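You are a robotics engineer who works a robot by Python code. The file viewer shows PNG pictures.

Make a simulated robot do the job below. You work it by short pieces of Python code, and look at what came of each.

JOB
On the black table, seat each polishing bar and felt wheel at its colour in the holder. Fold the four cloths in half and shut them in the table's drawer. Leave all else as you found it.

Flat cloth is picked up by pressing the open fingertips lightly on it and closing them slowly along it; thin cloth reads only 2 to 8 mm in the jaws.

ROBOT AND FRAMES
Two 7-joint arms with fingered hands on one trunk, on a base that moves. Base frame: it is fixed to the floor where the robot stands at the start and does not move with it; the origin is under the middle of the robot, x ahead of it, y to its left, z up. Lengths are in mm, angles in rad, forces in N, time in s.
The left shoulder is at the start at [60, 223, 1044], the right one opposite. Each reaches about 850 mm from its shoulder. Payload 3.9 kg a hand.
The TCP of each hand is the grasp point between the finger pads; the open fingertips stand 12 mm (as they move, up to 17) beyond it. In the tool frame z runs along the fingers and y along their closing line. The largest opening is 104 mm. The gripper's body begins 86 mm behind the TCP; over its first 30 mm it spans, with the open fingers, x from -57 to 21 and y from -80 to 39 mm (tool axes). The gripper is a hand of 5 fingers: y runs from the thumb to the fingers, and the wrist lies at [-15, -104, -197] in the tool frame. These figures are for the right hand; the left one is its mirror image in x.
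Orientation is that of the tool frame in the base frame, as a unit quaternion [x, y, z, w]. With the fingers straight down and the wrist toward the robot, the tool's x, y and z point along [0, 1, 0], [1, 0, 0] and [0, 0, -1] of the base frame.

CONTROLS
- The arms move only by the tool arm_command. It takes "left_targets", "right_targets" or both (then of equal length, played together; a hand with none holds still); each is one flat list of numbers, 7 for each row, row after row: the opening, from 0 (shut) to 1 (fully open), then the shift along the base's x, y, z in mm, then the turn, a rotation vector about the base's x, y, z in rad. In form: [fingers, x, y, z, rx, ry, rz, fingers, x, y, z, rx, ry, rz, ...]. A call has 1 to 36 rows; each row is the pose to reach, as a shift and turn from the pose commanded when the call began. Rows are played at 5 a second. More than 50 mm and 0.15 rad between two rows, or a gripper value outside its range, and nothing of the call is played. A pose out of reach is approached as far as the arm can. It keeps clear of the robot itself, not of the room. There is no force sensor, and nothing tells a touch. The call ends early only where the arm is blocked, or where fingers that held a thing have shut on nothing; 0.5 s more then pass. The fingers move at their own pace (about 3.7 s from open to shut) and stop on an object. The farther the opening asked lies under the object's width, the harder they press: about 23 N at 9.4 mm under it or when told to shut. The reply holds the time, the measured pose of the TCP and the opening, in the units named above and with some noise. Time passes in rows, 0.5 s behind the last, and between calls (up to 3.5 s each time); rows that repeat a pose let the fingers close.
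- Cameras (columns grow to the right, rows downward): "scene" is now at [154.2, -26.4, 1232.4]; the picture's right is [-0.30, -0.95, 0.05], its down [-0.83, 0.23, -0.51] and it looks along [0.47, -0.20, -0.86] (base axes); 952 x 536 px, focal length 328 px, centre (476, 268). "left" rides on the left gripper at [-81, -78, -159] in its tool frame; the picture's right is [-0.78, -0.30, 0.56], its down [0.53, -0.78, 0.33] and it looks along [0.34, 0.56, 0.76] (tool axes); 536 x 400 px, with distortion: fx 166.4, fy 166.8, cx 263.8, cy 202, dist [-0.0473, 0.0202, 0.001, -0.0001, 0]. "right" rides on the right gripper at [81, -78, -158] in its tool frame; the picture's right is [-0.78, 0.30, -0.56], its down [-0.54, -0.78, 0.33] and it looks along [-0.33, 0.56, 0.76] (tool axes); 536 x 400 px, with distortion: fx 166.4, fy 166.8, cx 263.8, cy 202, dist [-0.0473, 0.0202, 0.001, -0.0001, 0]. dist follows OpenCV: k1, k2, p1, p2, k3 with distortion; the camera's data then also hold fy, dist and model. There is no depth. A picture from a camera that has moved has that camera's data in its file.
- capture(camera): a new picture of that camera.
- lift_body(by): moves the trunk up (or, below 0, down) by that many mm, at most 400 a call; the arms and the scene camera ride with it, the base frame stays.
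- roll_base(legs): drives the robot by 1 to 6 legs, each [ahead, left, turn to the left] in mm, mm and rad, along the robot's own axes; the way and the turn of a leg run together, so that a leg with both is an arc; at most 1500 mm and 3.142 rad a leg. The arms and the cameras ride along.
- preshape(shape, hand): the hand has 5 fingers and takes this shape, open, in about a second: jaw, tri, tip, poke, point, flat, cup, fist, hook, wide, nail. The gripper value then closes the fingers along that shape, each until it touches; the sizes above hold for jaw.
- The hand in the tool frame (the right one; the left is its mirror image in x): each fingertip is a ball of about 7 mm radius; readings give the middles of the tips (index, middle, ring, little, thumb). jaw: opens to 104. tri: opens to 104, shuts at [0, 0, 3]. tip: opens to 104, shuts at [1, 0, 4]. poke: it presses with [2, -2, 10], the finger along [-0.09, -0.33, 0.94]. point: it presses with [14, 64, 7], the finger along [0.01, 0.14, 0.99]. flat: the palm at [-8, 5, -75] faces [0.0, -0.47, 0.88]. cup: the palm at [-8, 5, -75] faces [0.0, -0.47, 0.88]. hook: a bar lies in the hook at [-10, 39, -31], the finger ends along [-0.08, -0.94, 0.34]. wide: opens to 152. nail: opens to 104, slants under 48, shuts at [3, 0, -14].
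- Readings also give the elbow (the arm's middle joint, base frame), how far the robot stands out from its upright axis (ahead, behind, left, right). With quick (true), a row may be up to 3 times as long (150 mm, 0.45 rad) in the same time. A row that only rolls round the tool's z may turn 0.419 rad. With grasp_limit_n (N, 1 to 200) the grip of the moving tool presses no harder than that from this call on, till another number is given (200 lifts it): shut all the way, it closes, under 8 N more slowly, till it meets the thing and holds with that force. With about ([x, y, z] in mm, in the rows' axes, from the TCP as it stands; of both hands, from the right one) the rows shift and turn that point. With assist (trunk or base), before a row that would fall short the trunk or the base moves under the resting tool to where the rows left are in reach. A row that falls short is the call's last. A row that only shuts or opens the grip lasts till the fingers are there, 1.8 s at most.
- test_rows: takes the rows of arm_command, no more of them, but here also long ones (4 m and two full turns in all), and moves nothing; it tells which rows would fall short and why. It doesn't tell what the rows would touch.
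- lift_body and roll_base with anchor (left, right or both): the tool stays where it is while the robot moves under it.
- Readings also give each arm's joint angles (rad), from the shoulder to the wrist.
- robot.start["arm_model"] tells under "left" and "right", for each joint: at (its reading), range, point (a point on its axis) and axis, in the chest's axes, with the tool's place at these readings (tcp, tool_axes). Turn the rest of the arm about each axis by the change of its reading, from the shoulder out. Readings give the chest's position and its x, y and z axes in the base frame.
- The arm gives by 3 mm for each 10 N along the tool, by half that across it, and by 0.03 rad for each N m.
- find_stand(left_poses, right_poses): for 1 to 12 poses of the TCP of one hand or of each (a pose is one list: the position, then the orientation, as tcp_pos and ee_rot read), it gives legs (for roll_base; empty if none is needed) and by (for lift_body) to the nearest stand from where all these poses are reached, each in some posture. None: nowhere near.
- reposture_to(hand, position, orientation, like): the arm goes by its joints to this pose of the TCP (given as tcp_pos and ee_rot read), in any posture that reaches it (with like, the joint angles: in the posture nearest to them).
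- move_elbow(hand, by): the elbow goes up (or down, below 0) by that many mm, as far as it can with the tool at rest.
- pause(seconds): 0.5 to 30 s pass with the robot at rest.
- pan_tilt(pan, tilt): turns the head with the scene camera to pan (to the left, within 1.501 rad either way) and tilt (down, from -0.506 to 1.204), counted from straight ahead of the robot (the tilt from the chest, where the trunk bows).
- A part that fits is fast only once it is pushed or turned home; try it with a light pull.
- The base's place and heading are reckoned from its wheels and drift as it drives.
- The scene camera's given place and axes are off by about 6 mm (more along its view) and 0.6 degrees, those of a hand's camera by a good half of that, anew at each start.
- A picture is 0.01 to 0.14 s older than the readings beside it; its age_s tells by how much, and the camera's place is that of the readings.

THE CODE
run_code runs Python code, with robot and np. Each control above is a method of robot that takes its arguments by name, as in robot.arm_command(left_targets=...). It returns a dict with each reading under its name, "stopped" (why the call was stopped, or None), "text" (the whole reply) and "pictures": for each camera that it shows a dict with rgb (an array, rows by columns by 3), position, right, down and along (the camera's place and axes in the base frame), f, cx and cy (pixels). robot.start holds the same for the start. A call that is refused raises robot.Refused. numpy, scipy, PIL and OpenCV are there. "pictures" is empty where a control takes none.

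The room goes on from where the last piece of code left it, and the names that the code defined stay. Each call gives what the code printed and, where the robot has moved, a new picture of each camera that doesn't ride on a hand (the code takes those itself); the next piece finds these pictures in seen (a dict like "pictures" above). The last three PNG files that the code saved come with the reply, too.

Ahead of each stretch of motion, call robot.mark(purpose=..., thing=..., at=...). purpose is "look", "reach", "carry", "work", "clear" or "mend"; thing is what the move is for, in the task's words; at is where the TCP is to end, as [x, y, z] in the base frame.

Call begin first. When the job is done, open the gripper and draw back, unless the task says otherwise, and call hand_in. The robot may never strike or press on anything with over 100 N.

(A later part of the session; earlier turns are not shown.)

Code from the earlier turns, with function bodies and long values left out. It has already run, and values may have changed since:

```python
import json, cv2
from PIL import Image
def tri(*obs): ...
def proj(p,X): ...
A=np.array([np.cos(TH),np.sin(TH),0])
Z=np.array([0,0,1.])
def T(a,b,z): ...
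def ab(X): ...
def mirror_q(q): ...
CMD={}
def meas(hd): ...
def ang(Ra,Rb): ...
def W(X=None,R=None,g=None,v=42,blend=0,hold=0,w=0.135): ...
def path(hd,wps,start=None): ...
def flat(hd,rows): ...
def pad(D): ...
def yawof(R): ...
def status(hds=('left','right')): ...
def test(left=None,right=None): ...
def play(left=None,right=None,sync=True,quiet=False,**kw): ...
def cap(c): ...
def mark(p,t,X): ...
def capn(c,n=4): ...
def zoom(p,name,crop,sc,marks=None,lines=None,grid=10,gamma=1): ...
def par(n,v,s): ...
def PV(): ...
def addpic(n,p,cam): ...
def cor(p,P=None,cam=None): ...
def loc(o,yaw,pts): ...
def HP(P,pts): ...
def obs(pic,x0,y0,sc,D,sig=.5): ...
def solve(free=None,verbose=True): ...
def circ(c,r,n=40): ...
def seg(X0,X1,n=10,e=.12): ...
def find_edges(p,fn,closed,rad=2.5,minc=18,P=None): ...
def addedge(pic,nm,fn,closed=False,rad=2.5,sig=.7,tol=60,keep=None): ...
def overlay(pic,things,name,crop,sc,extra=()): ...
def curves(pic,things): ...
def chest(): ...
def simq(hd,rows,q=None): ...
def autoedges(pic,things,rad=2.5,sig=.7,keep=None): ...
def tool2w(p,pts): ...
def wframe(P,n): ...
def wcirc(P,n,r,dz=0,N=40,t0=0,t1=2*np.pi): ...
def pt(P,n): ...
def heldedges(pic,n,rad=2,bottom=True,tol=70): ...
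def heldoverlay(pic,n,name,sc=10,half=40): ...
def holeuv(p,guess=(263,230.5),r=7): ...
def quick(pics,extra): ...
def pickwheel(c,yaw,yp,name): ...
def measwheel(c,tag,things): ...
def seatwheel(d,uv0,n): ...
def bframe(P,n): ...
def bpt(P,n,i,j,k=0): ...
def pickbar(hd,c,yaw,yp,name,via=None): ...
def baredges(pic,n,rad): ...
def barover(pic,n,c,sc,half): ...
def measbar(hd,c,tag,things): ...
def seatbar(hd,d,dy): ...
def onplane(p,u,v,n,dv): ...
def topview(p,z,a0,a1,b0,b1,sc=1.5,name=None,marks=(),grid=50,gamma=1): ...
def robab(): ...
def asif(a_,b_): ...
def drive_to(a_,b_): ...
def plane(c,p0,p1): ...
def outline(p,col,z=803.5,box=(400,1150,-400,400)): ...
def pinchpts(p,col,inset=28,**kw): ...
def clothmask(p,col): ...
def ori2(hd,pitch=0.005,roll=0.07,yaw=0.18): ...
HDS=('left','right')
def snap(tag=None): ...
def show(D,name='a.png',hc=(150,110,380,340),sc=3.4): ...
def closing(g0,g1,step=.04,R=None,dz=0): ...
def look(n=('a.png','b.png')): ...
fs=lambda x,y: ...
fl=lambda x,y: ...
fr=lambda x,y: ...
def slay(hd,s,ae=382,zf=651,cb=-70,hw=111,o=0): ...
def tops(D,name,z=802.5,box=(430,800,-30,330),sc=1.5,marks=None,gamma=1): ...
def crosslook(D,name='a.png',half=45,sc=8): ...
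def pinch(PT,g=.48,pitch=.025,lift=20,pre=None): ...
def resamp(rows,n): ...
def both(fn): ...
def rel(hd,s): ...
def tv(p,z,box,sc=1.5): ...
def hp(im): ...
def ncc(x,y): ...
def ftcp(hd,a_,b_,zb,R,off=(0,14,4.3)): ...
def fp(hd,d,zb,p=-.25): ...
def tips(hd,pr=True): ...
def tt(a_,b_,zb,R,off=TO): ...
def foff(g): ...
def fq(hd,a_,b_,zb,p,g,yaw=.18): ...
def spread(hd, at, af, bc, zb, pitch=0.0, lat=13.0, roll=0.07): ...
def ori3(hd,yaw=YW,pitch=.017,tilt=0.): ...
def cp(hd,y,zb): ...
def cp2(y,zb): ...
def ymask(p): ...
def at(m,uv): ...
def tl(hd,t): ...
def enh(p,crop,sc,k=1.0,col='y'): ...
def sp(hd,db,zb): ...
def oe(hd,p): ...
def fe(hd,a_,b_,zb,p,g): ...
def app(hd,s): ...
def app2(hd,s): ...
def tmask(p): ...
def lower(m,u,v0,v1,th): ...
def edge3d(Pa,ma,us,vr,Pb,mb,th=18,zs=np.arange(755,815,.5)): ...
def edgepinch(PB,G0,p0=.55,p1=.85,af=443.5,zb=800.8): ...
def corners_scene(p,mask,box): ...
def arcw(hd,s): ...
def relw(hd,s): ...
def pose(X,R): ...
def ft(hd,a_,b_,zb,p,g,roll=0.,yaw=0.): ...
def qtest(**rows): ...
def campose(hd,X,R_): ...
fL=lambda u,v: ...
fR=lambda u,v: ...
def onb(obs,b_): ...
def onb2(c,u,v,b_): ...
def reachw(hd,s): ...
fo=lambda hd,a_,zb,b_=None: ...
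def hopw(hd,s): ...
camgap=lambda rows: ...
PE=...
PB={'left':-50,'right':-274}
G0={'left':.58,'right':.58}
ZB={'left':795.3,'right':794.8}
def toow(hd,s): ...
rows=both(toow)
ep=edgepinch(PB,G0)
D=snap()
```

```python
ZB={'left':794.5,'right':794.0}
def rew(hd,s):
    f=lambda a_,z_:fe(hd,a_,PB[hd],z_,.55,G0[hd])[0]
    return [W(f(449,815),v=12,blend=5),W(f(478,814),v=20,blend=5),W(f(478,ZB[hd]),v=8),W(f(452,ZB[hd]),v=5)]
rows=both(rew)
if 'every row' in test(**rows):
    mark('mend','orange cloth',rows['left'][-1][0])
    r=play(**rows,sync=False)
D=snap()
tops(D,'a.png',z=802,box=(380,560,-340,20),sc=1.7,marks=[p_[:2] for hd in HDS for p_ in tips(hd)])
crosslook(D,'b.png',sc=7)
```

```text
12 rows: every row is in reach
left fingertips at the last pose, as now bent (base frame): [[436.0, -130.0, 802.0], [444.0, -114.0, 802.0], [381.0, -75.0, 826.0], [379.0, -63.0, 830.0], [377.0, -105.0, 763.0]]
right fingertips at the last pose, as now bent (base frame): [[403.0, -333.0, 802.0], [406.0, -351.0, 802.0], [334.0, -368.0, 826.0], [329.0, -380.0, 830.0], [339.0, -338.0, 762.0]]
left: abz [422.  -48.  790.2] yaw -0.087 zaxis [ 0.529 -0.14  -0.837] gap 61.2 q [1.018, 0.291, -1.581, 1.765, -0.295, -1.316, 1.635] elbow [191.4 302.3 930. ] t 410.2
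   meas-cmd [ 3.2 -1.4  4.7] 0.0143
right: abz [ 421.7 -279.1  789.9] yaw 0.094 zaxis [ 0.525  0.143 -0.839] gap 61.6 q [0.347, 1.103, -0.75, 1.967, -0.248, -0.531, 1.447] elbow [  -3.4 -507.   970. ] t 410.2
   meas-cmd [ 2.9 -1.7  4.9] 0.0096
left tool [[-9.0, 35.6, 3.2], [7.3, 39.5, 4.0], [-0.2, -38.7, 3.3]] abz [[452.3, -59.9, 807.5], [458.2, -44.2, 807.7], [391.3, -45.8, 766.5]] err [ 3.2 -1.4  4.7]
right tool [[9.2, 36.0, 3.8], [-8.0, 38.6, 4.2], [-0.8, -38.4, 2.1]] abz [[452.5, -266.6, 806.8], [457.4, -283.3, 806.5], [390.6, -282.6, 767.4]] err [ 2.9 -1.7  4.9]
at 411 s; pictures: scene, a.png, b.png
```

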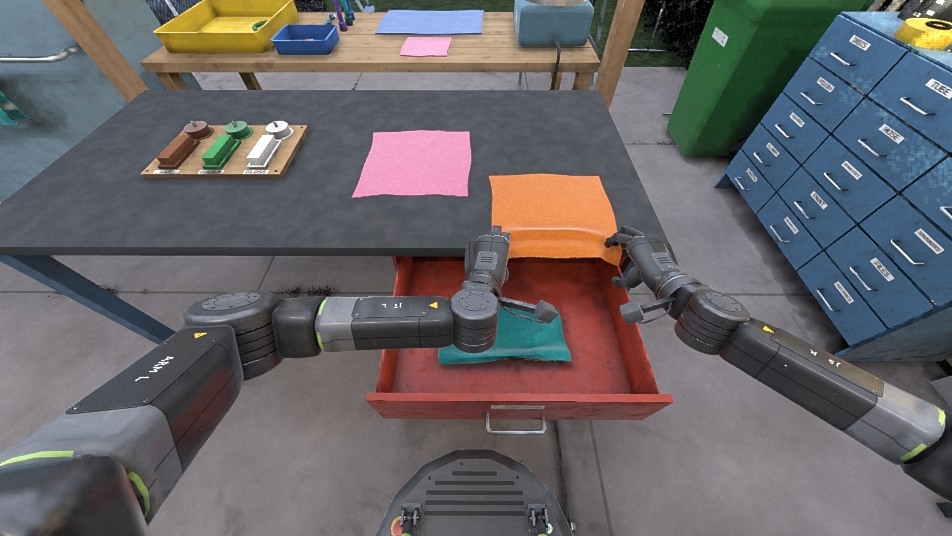

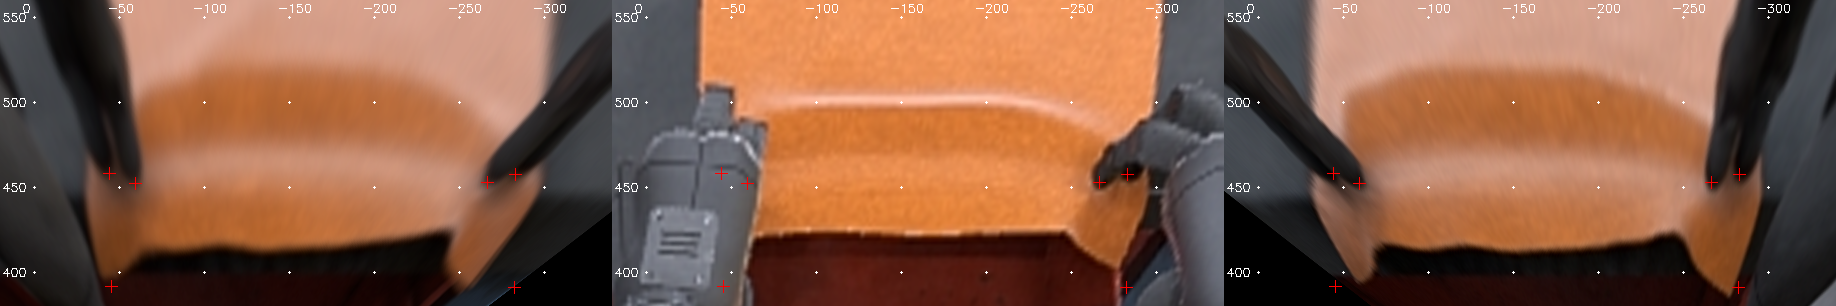

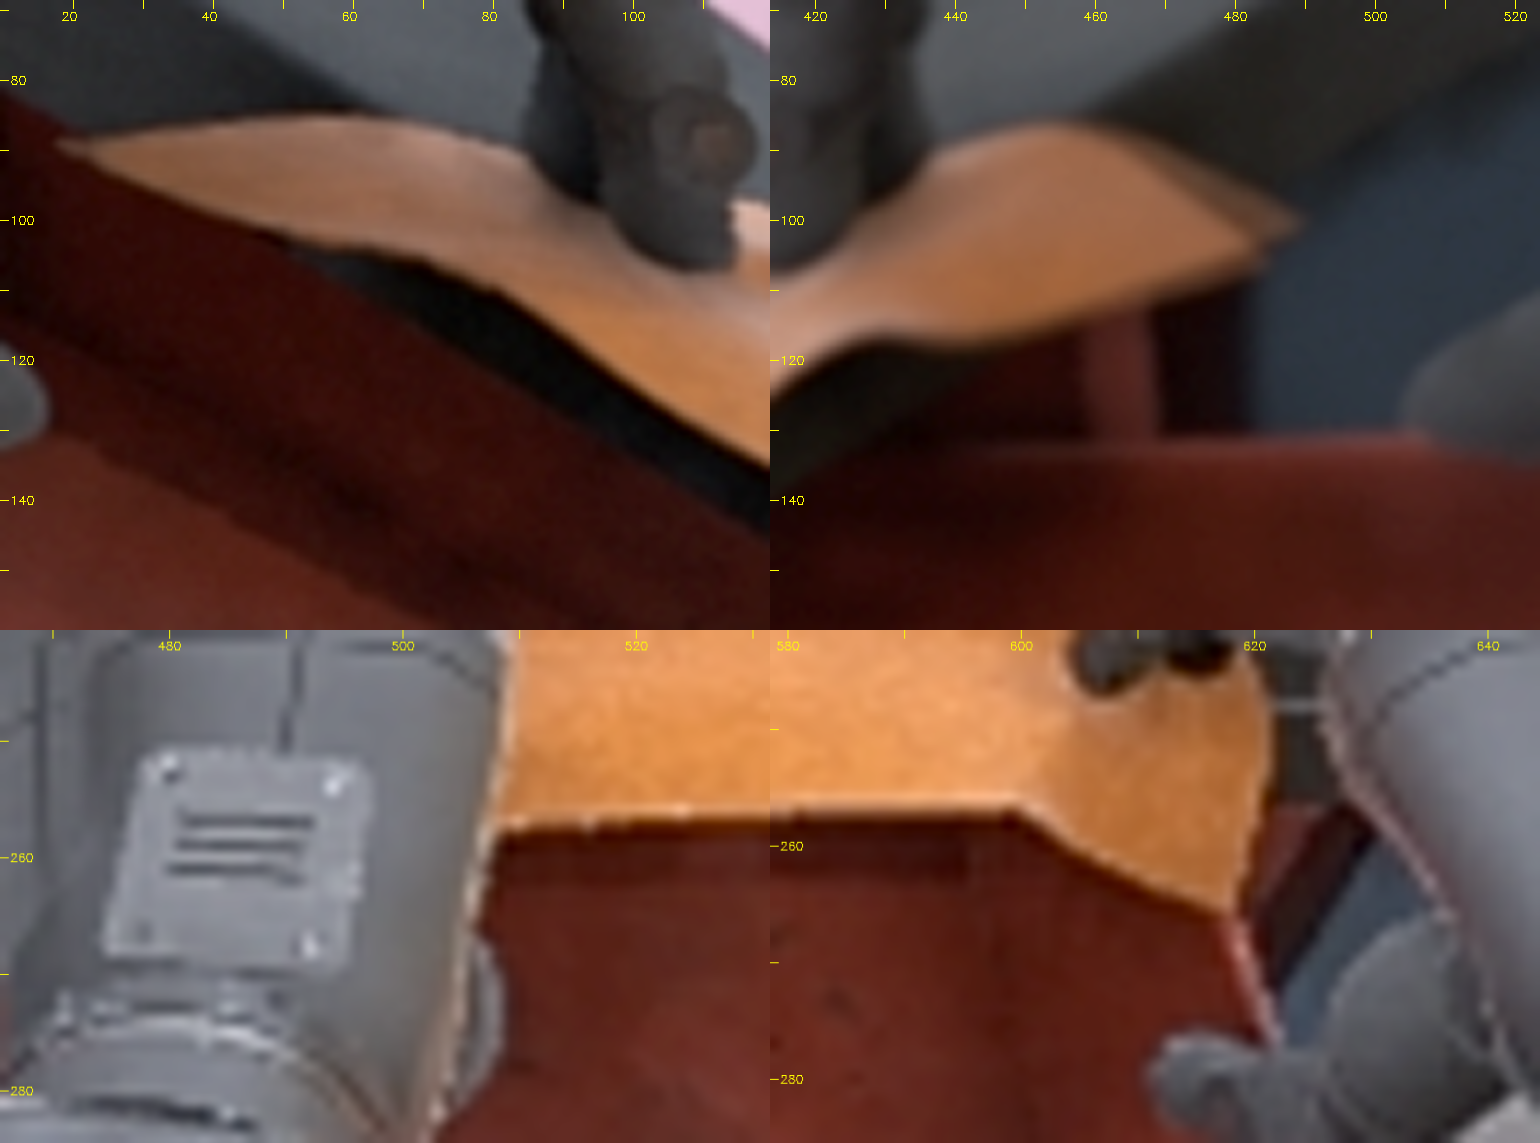

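```python
D=snap()
crosslook(D,'b.png',sc=7)
ims=[]
for hd in HDS:
    u,v=proj(cor(D[hd]),T(430,PB[hd],790))[0]
    ims.append(zoom(D[hd],None,(int(u)-55,int(v)-45,int(u)+55,int(v)+45),7,gamma=.8))
Image.fromarray(np.hstack(ims)).save('a.png')
```

```text
at 411 s; pictures: b.png, a.png
```

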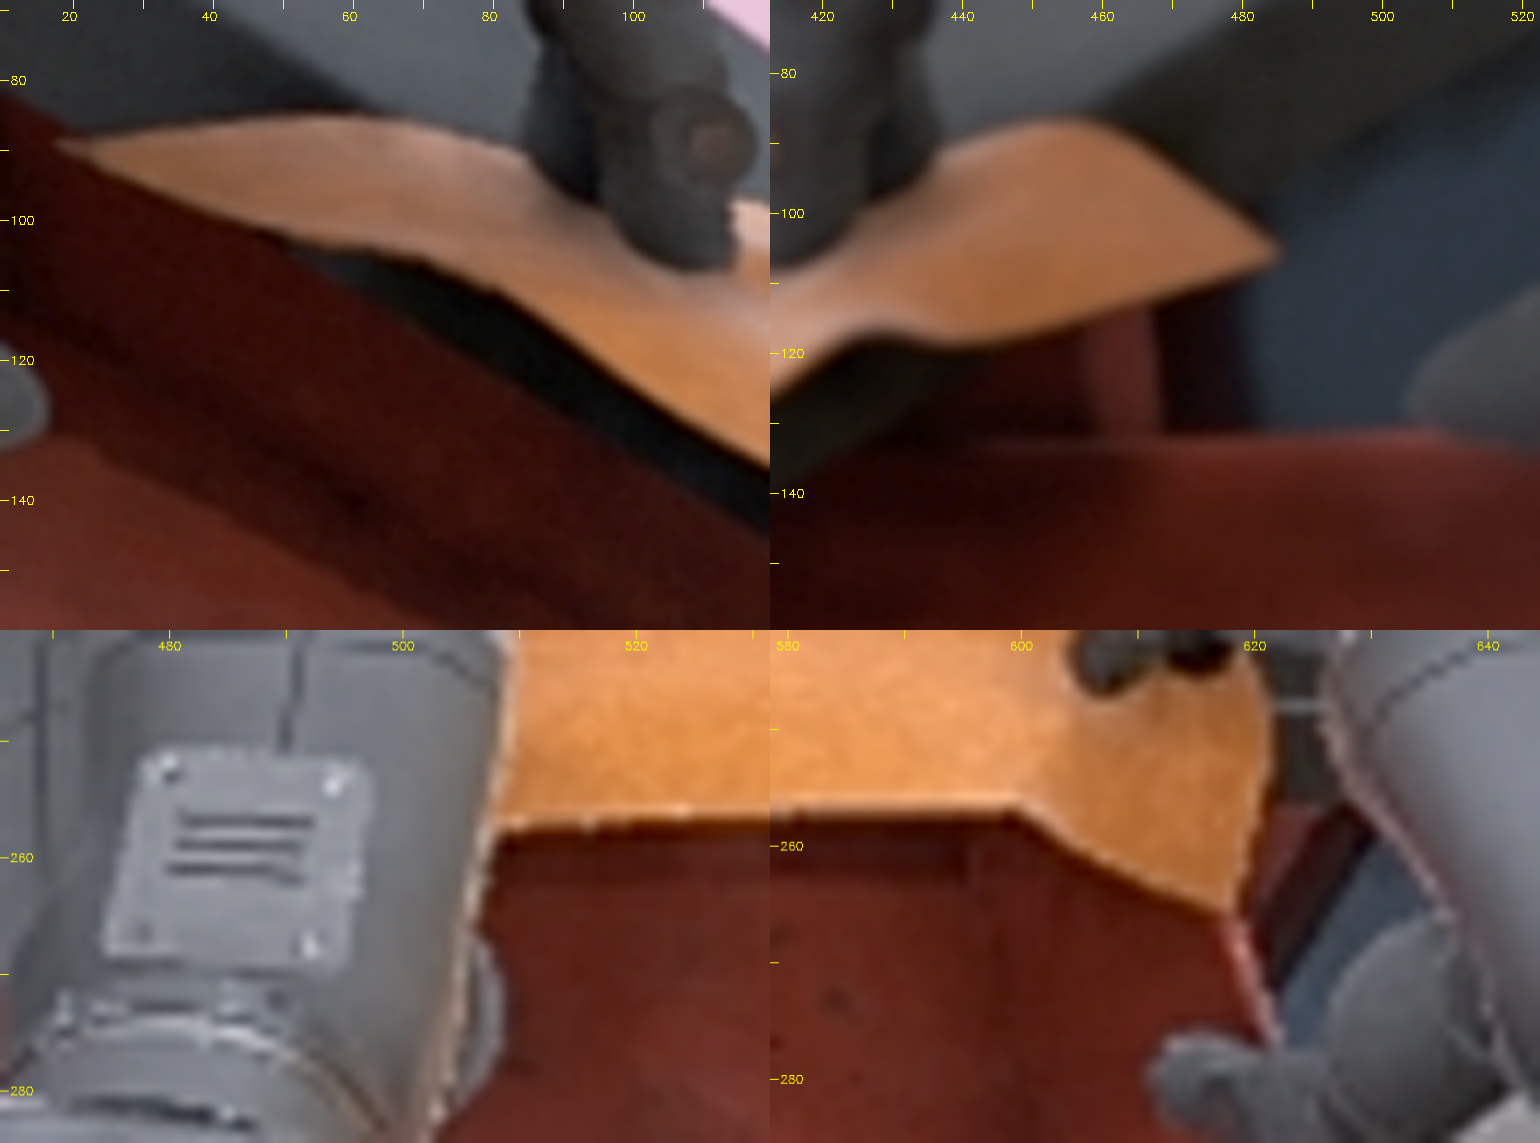

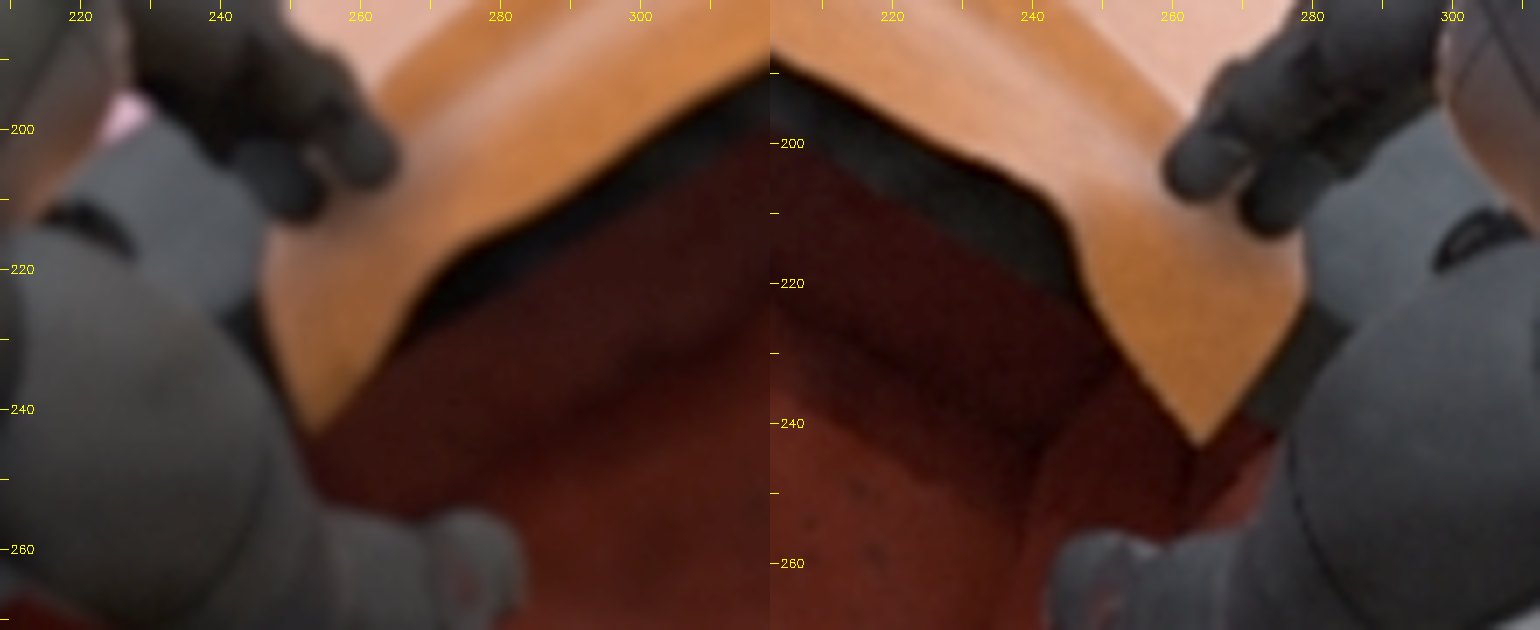

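```python
cl,cr,cs_=cor(D['left']),cor(D['right']),cor(D['scene'])
for nm,obs in(('L tip',((cl,253,244),(cr,17,89))),('R tip',((cl,485.5,105.5),(cr,264,243.5))),('R tip s',((cl,485.5,105.5),(cr,264,243.5),(cs_,618,265.5))),('R kink',((cl,429,116.5),(cr,243,210))),('L kink',((cl,273,218),(cr,68,104.5)))):
    X,e=tri(*obs);print(nm,ab(X),e)
```

```text
L tip [414.1 -31.5 788.9] [0.0, 0.0]
R tip [ 419.3 -290.2  780.2] [1.1, 1.1]
R tip s [ 418.8 -289.6  780.5] [1.1, 1.2, 0.7]
R kink [ 422.6 -247.7  800.6] [0.4, 0.4]
L kink [412.2 -68.5 803.3] [0.9, 0.9]
at 411 s; pictures: none, as the robot has not moved
```

```python
def underpinch(PB,G=.7,p=.86,at_=432,af=443.5,zb=800.8):
    n=int(np.ceil(G/.052));rows={}
    for hd in HDS:
        fa=lambda g:max(af,at_+(14+104*g)*np.cos(p))
        X1,R1=fe(hd,fa(G),PB[hd],zb+11,p,G)
        rw=path(hd,[W(CMD[hd][0]+Z*13,None,G,v=13,blend=4),W(X1-A*24,R1,G,v=18,blend=6,w=.11),W(X1,R1,G,v=12)])
        for k in range(1,n+1):
            g=G*(1-k/n);ge=max(g-.03,-.03);h=11*min(1,g/.4)
            rw.append((*fe(hd,fa(ge),PB[hd],zb+h,p,ge),g if g>.12 else 0))
        rows[hd]=rw+[rw[-1]]*2
    return rows
PB={'left':-50,'right':-274}
rows=underpinch(PB)
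for X,R_,g in rows['right']:
    print(round(g,2),'thumb',ab(X+R_@np.array([0,-8-52*g,3])),'fing',ab(X+R_@np.array([0,7+52*g,4])),'wrist',ab(X+R_@np.array([-15,-104,-197])))
print([len(v) for v in rows.values()],camgap(rows));test(**rows)
```

```text
0.7 thumb [ 384.  -280.6  770.3] fing [ 458.3 -273.5  816.4] wrist [ 231.5 -328.   905.5]
0.7 thumb [ 391.4 -280.7  764.7] fing [ 460.5 -273.6  818.3] wrist [ 225.6 -328.1  883.3]
0.7 thumb [ 399.8 -280.9  758.1] fing [ 463.  -273.8  818.7] wrist [ 222.6 -328.3  858.8]
0.7 thumb [ 409. -281.  753.] fing [ 466.1 -273.9  819.4] wrist [ 223.1 -328.4  836.3]
0.7 thumb [ 420.4 -281.   752.5] fing [ 477.5 -273.9  818.8] wrist [ 234.4 -328.5  835.8]
0.7 thumb [ 431.8 -281.   752.5] fing [ 488.9 -273.9  818.8] wrist [ 245.8 -328.5  835.8]
0.65 thumb [ 430.7 -280.5  757.7] fing [ 484.5 -273.8  820. ] wrist [ 243.1 -328.1  839. ]
0.6 thumb [ 430.7 -280.1  761.6] fing [ 481.1 -273.8  820. ] wrist [ 241.4 -327.9  841. ]
0.55 thumb [ 430.6 -279.7  765.6] fing [ 477.7 -273.8  820. ] wrist [ 239.6 -327.7  842.9]
0.5 thumb [ 430.6 -279.3  769.5] fing [ 474.3 -273.8  820. ] wrist [ 237.9 -327.5  844.9]
0.45 thumb [ 430.5 -278.9  773.5] fing [ 470.9 -273.8  820. ] wrist [ 236.2 -327.3  846.9]
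0.4 thumb [ 430.5 -278.4  777.5] fing [ 467.5 -273.8  820. ] wrist [ 234.5 -327.1  848.9]
0.35 thumb [ 430.4 -278.   780.1] fing [ 464.1 -273.8  818.6] wrist [ 232.7 -326.9  849.5]
0.3 thumb [ 430.3 -277.6  782.7] fing [ 460.8 -273.8  817.3] wrist [ 231.  -326.7  850.1]
0.25 thumb [ 430.3 -277.2  785.3] fing [ 457.4 -273.8  815.9] wrist [ 229.3 -326.5  850.7]
0.2 thumb [ 430.2 -276.8  787.8] fing [ 454.  -273.8  814.5] wrist [ 227.6 -326.3  851.3]
0.15 thumb [ 430.2 -276.4  790.4] fing [ 450.6 -273.8  813.1] wrist [ 225.8 -326.1  851.9]
0 thumb [ 433.5 -275.6  797. ] fing [ 443.8 -274.2  807.8] wrist [ 224.1 -325.9  852.5]
0 thumb [ 432.8 -275.4  797.6] fing [ 443.1 -274.   808.4] wrist [ 223.4 -325.7  853.1]
0 thumb [ 434.4 -275.1  798.2] fing [ 444.8 -273.8  809. ] wrist [ 225.1 -325.5  853.7]
0 thumb [ 434.4 -275.1  798.2] fing [ 444.8 -273.8  809. ] wrist [ 225.1 -325.5  853.7]
0 thumb [ 434.4 -275.1  798.2] fing [ 444.8 -273.8  809. ] wrist [ 225.1 -325.5  853.7]
[22, 22] 122.54762435029839
22 rows: every row is in reach
left fingertips at the last pose, as now bent (base frame): [[447.0, -133.0, 831.0], [453.0, -117.0, 832.0], [388.0, -79.0, 836.0], [385.0, -66.0, 838.0], [403.0, -112.0, 775.0]]
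right fingertips at the last pose, as now bent (base frame): [[415.0, -334.0, 830.0], [416.0, -350.0, 832.0], [342.0, -367.0, 835.0], [336.0, -379.0, 839.0], [366.0, -340.0, 775.0]]
at 411 s; pictures: scene
```

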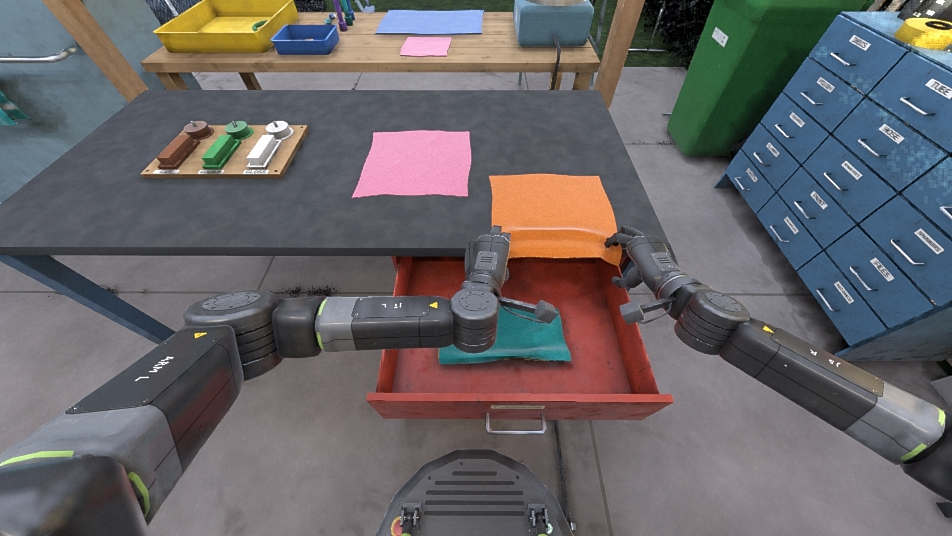

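```python
mark('reach','orange cloth',rows['left'][-1][0])
r=play(**rows,sync=False)
for hd in HDS:tips(hd)
if not r['stopped']:
    rows=both(lambda hd,s:[W(CMD[hd][0]+Z*12-A*1,v=7,blend=3),W(T(446,PB[hd]+s*.5,850),oe(hd,.74),v=16)])
    mark('carry','orange cloth',rows['left'][-1][0])
    r=play(**rows,sync=False)
D=snap()
crosslook(D,'b.png',sc=7)
Image.fromarray(np.hstack([cv2.resize(D[c]['rgb'],None,fx=1.6,fy=1.6,interpolation=cv2.INTER_CUBIC) for c in('left','right')])).save('a.png')
```

```text
left: abz [437.6 -51.9 809.2] yaw -0.122 zaxis [ 0.755 -0.14  -0.641] gap 0.0 q [0.991, 0.265, -1.67, 1.674, -0.668, -1.333, 1.773] elbow [186.7 293.4 921. ] t 416.1
   meas-cmd [ 0.3 -2.8  3. ] 0.0065
right: abz [ 437.1 -276.8  806.6] yaw 0.120 zaxis [ 0.748  0.137 -0.649] gap 0.0 q [0.077, 0.855, -0.422, 1.885, -0.899, -0.365, 1.717] elbow [ -42.  -462.6  900. ] t 416.1
   meas-cmd [-0.2 -1.9  0.4] 0.0052
left tool [[-9.3, 2.0, 4.0], [13.0, 1.5, 4.8], [2.2, -6.5, 2.4]] abz [[440.4, -61.8, 808.5], [444.2, -39.8, 806.9], [435.6, -49.5, 802.6]] err [ 0.3 -2.8  3. ]
right tool [[8.3, 4.7, 4.4], [-7.8, 6.8, 5.3], [-0.3, -7.3, 3.2]] abz [[442.1, -267.7, 807.6], [446.6, -283.3, 808.1], [434.8, -277.2, 799.0]] err [-0.2 -1.9  0.4]
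left: abz [445.7 -51.4 849.7] yaw -0.111 zaxis [ 0.667 -0.139 -0.732] gap 0.0 q [1.086, 0.286, -1.58, 1.791, -0.403, -1.344, 1.625] elbow [204.8 300.4 947. ] t 417.6
   meas-cmd [-0.3 -1.9 -0.3] 0.0018
right: abz [ 446.7 -276.1  849.3] yaw 0.107 zaxis [ 0.669  0.14  -0.73 ] gap 0.0 q [0.335, 1.075, -0.648, 2.002, -0.408, -0.531, 1.513] elbow [  -2.1 -502.7  962. ] t 417.6
   meas-cmd [ 0.7 -1.6 -0.7] 0.0024
at 418 s; pictures: scene, b.png, a.png
```

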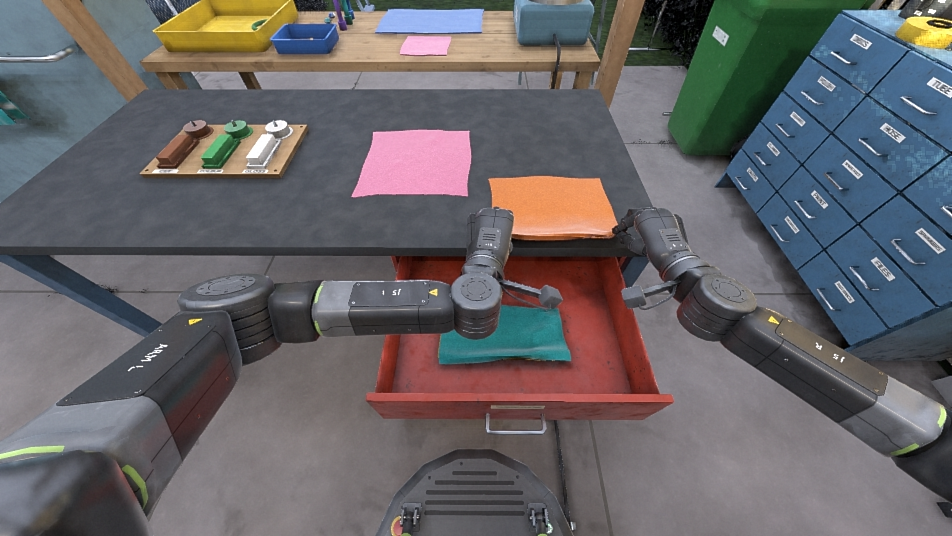

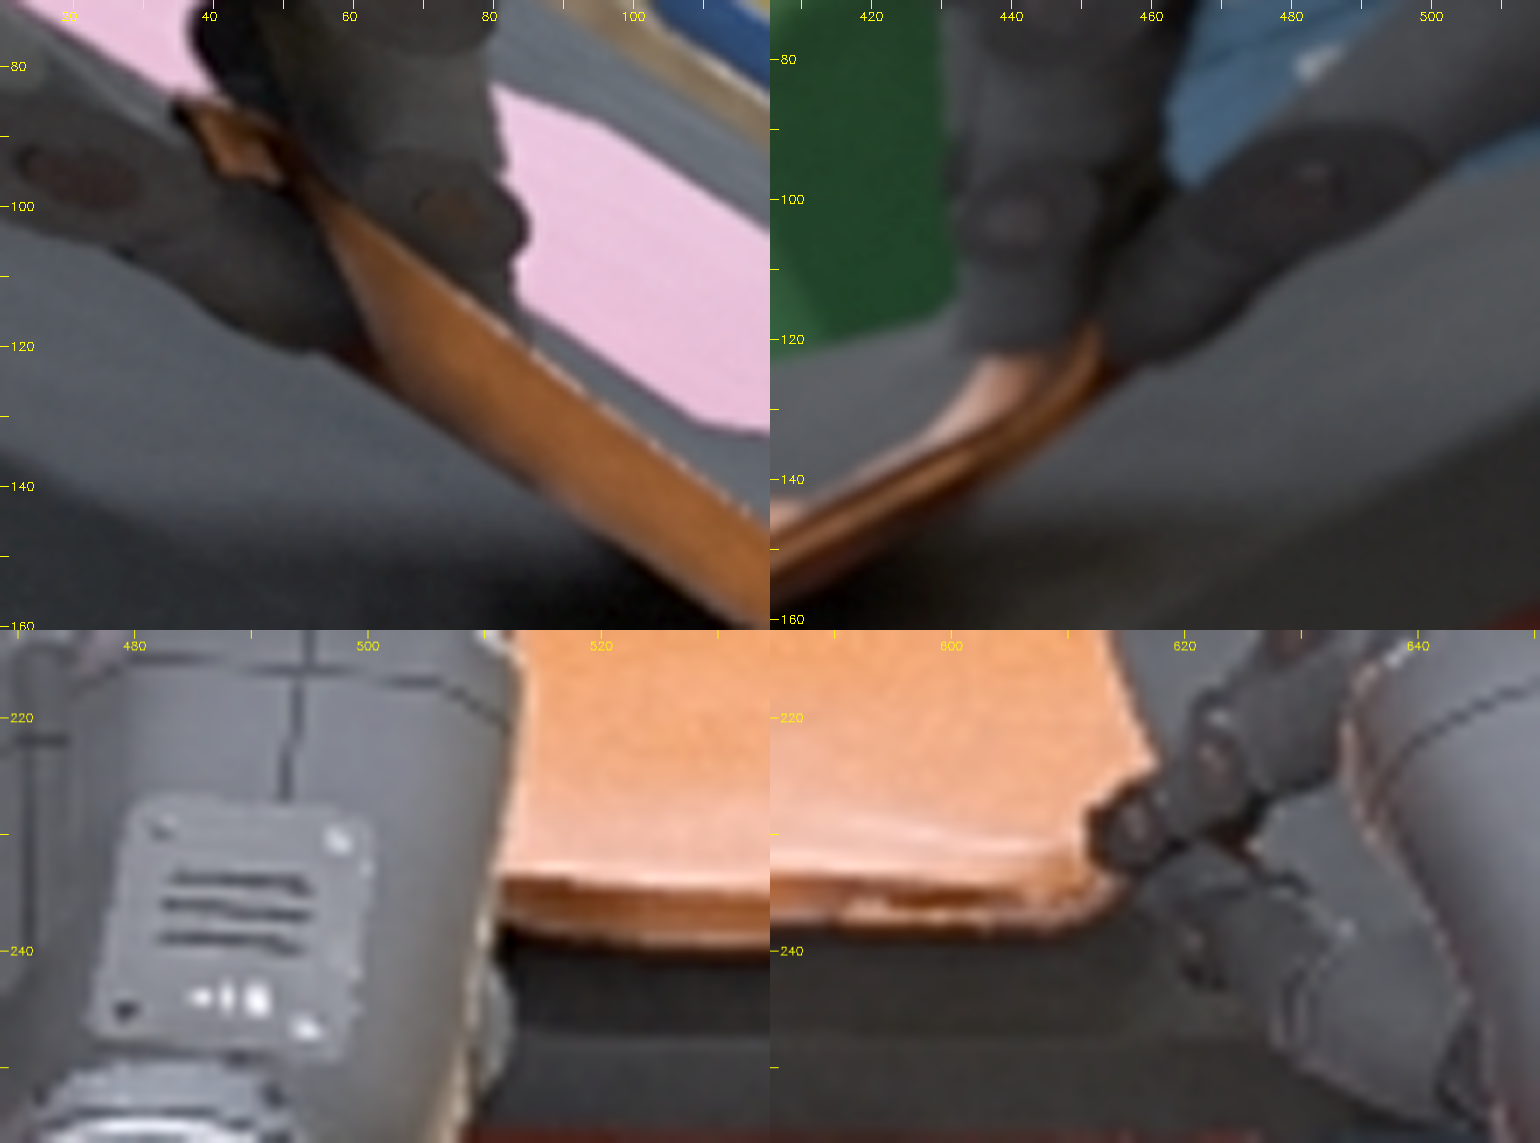

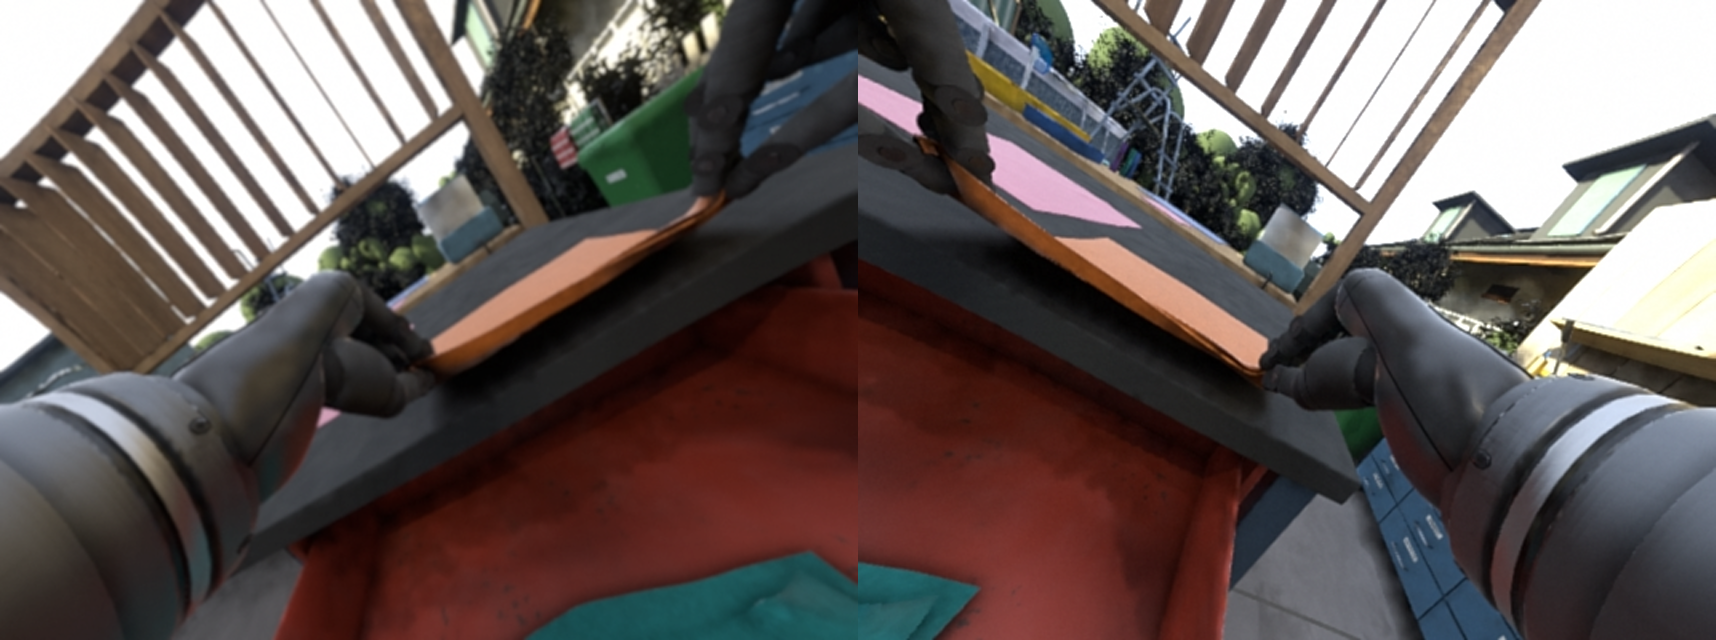

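```python
HW=112.5;cb0=-162;cb=-54
def peelw(hd,s):
    bb=lambda f:cb0+(cb-cb0)*f+s*HW
    return [W(T(478,bb(.2),965),oe(hd,.5),v=32,blend=30),W(T(466,bb(.6),1058),oe(hd,.3),v=30,blend=20),W(T(428,bb(.92),1072),oe(hd,.2),v=22,blend=18),W(T(424,bb(1),1020),oe(hd,.12),v=22,blend=20),W(T(432,bb(1),952),oe(hd,.03),v=22)]
rows=both(peelw);print(camgap(rows))
if 'every row' in test(**rows):
    mark('carry','orange cloth',rows['left'][-1][0])
    r=play(**rows,sync=False)
D=snap()
crosslook(D,'b.png',sc=7)
Image.fromarray(np.hstack([cv2.resize(D[c]['rgb'],None,fx=1.6,fy=1.6,interpolation=cv2.INTER_CUBIC) for c in('left','right')])).save('a.png')
zoom(D['scene'],'c.png',(400,160,640,340),5)
```

```text
121.68197743225403
15 rows: every row is in reach
left fingertips at the last pose, as now bent (base frame): [[436.0, -20.0, 949.0], [440.0, 1.0, 947.0], [438.0, 23.0, 1014.0], [440.0, 36.0, 1017.0], [431.0, -8.0, 949.0]]
right fingertips at the last pose, as now bent (base frame): [[404.0, -225.0, 949.0], [405.0, -242.0, 946.0], [390.0, -266.0, 1014.0], [389.0, -278.0, 1016.0], [395.0, -233.0, 947.0]]
left: abz [432.5  56.9 951.1] yaw -0.079 zaxis [ 0.027 -0.139 -0.99 ] gap 0.0 q [1.349, 0.517, -1.119, 1.881, 0.817, -1.52, 1.136] elbow [ 217.4  373.3 1039. ] t 421.3
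   meas-cmd [ 0.5 -1.6 -0.9] 0.0032
right: abz [ 433.2 -167.5  951.2] yaw 0.074 zaxis [ 0.036  0.142 -0.989] gap 0.0 q [1.265, 0.845, -1.002, 1.969, 0.942, -1.396, 0.96] elbow [ 158.  -452.6 1042. ] t 421.3
   meas-cmd [ 1.2 -1.  -0.8] 0.0077
at 422 s; pictures: scene, b.png, a.png, c.png
```

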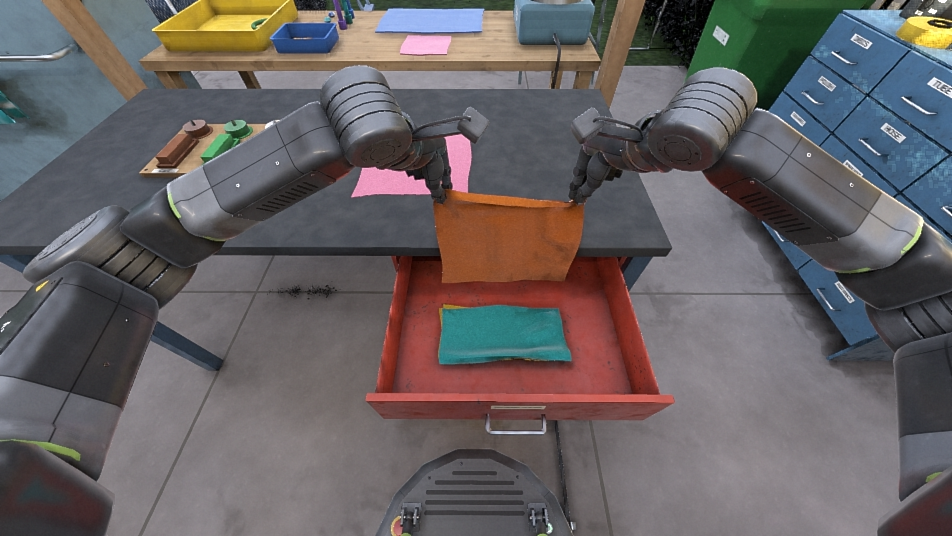

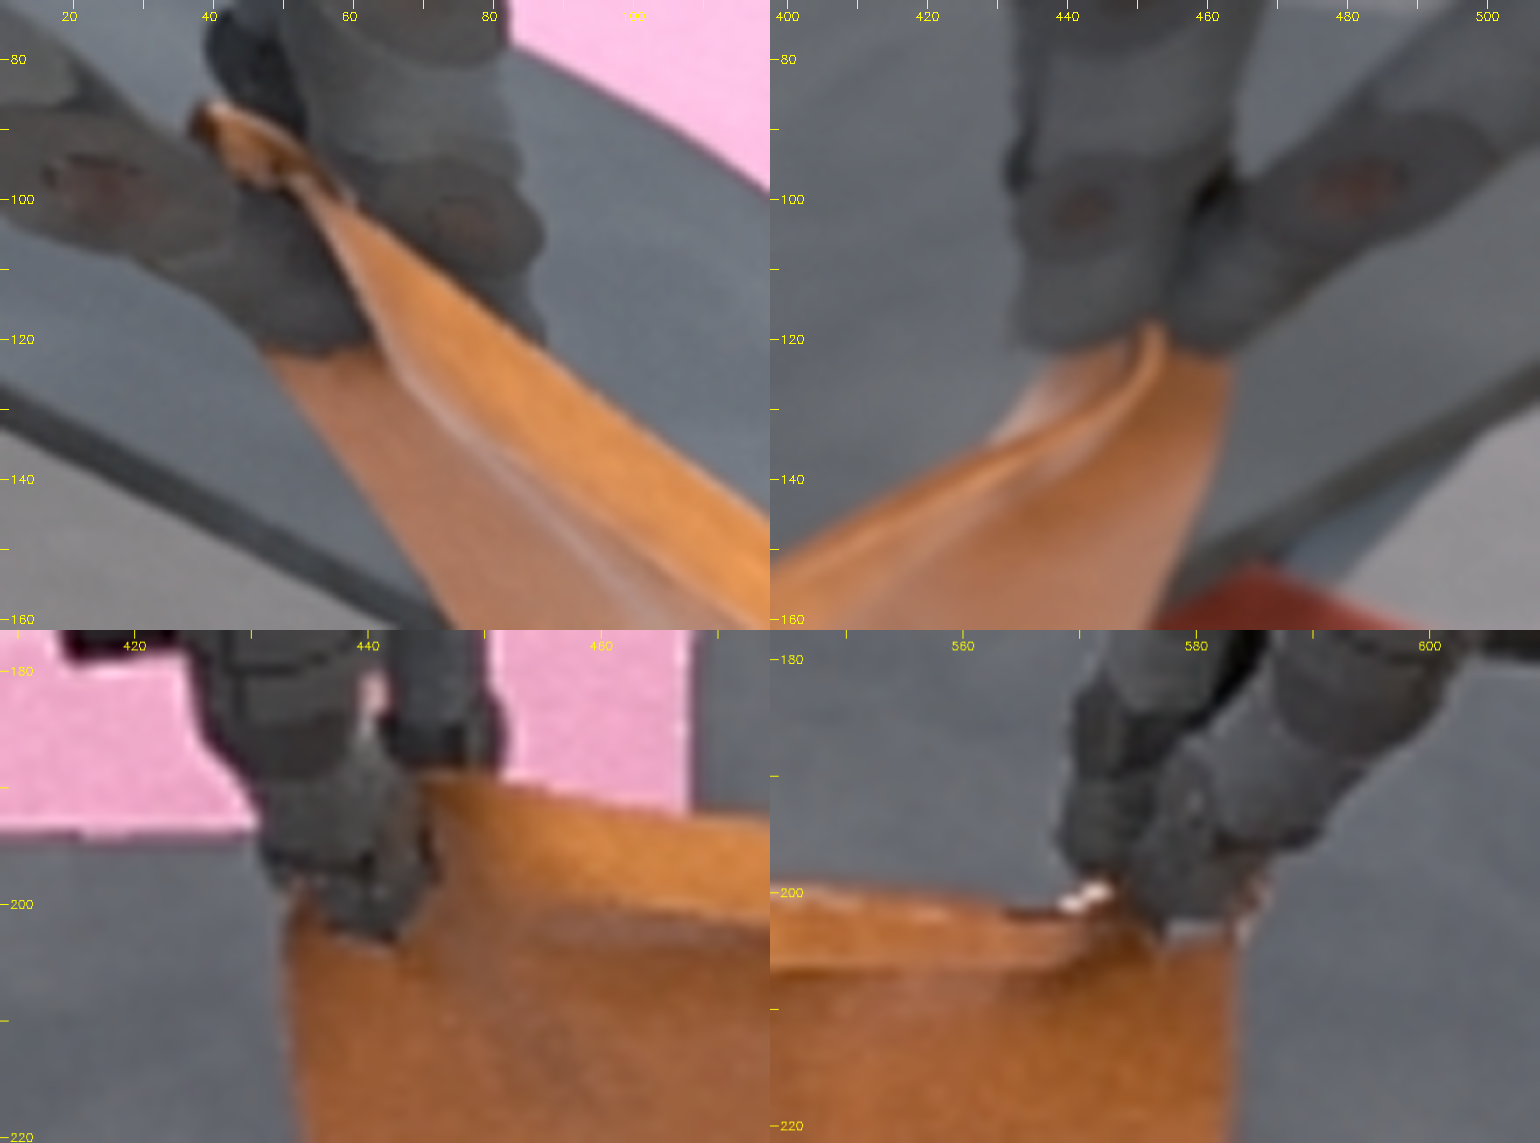

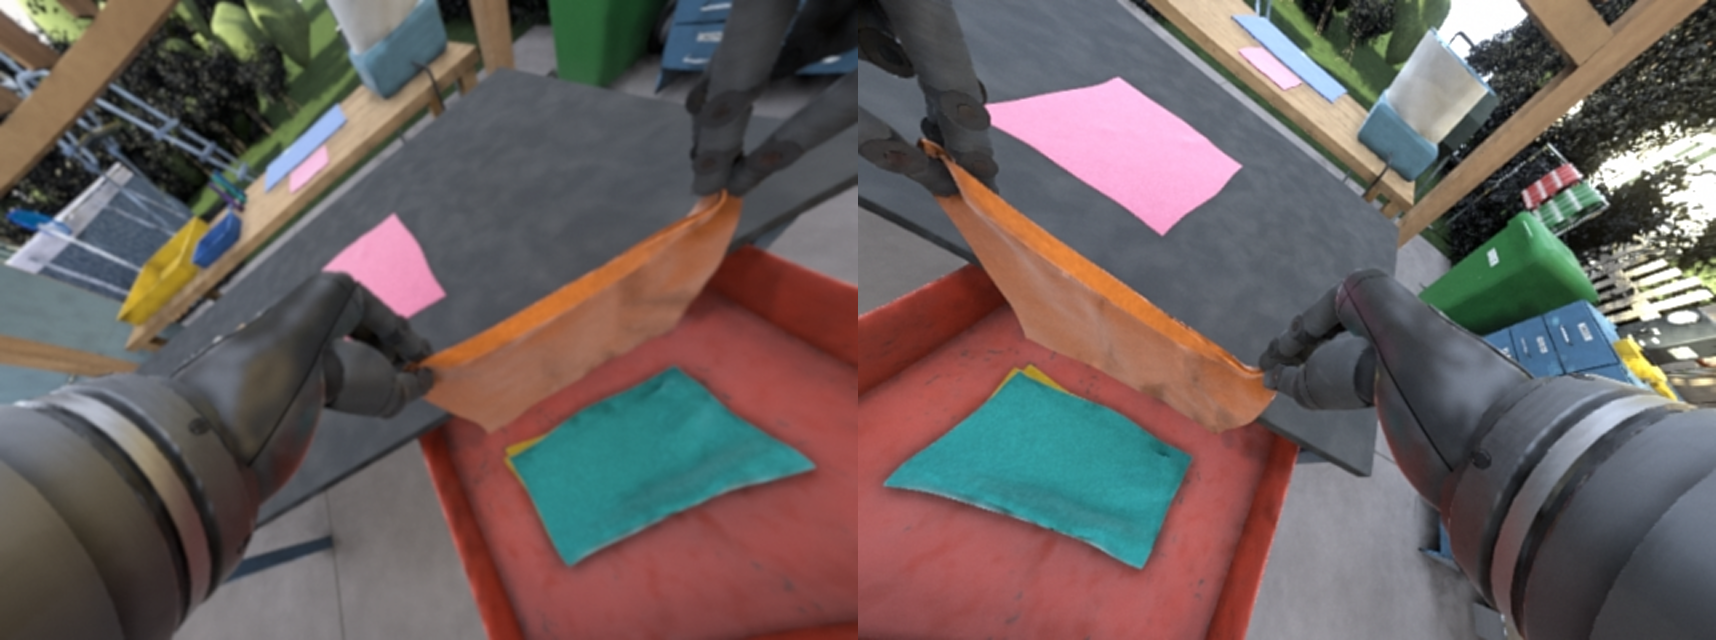

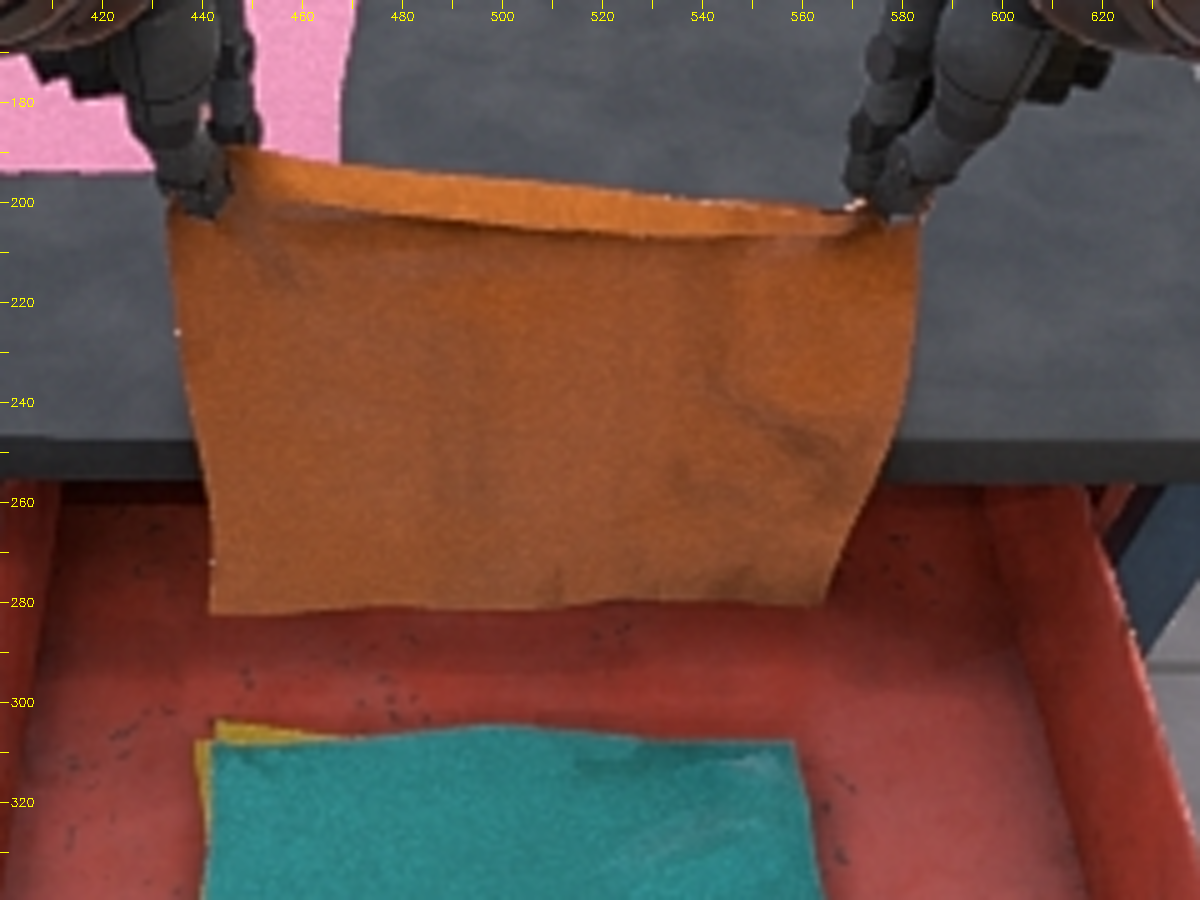

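```python
D=snap();cl,cr,cs_=cor(D['left']),cor(D['right']),cor(D['scene'])
Image.fromarray(np.hstack([zoom(D['left'],None,(250,100,480,300),3.8,gamma=.9),zoom(D['right'],None,(40,100,280,300),3.8,gamma=.9)])).save('a.png')
zoom(D['scene'],'c.png',(420,250,590,380),7)
```

```text
at 422 s; pictures: a.png, c.png
```

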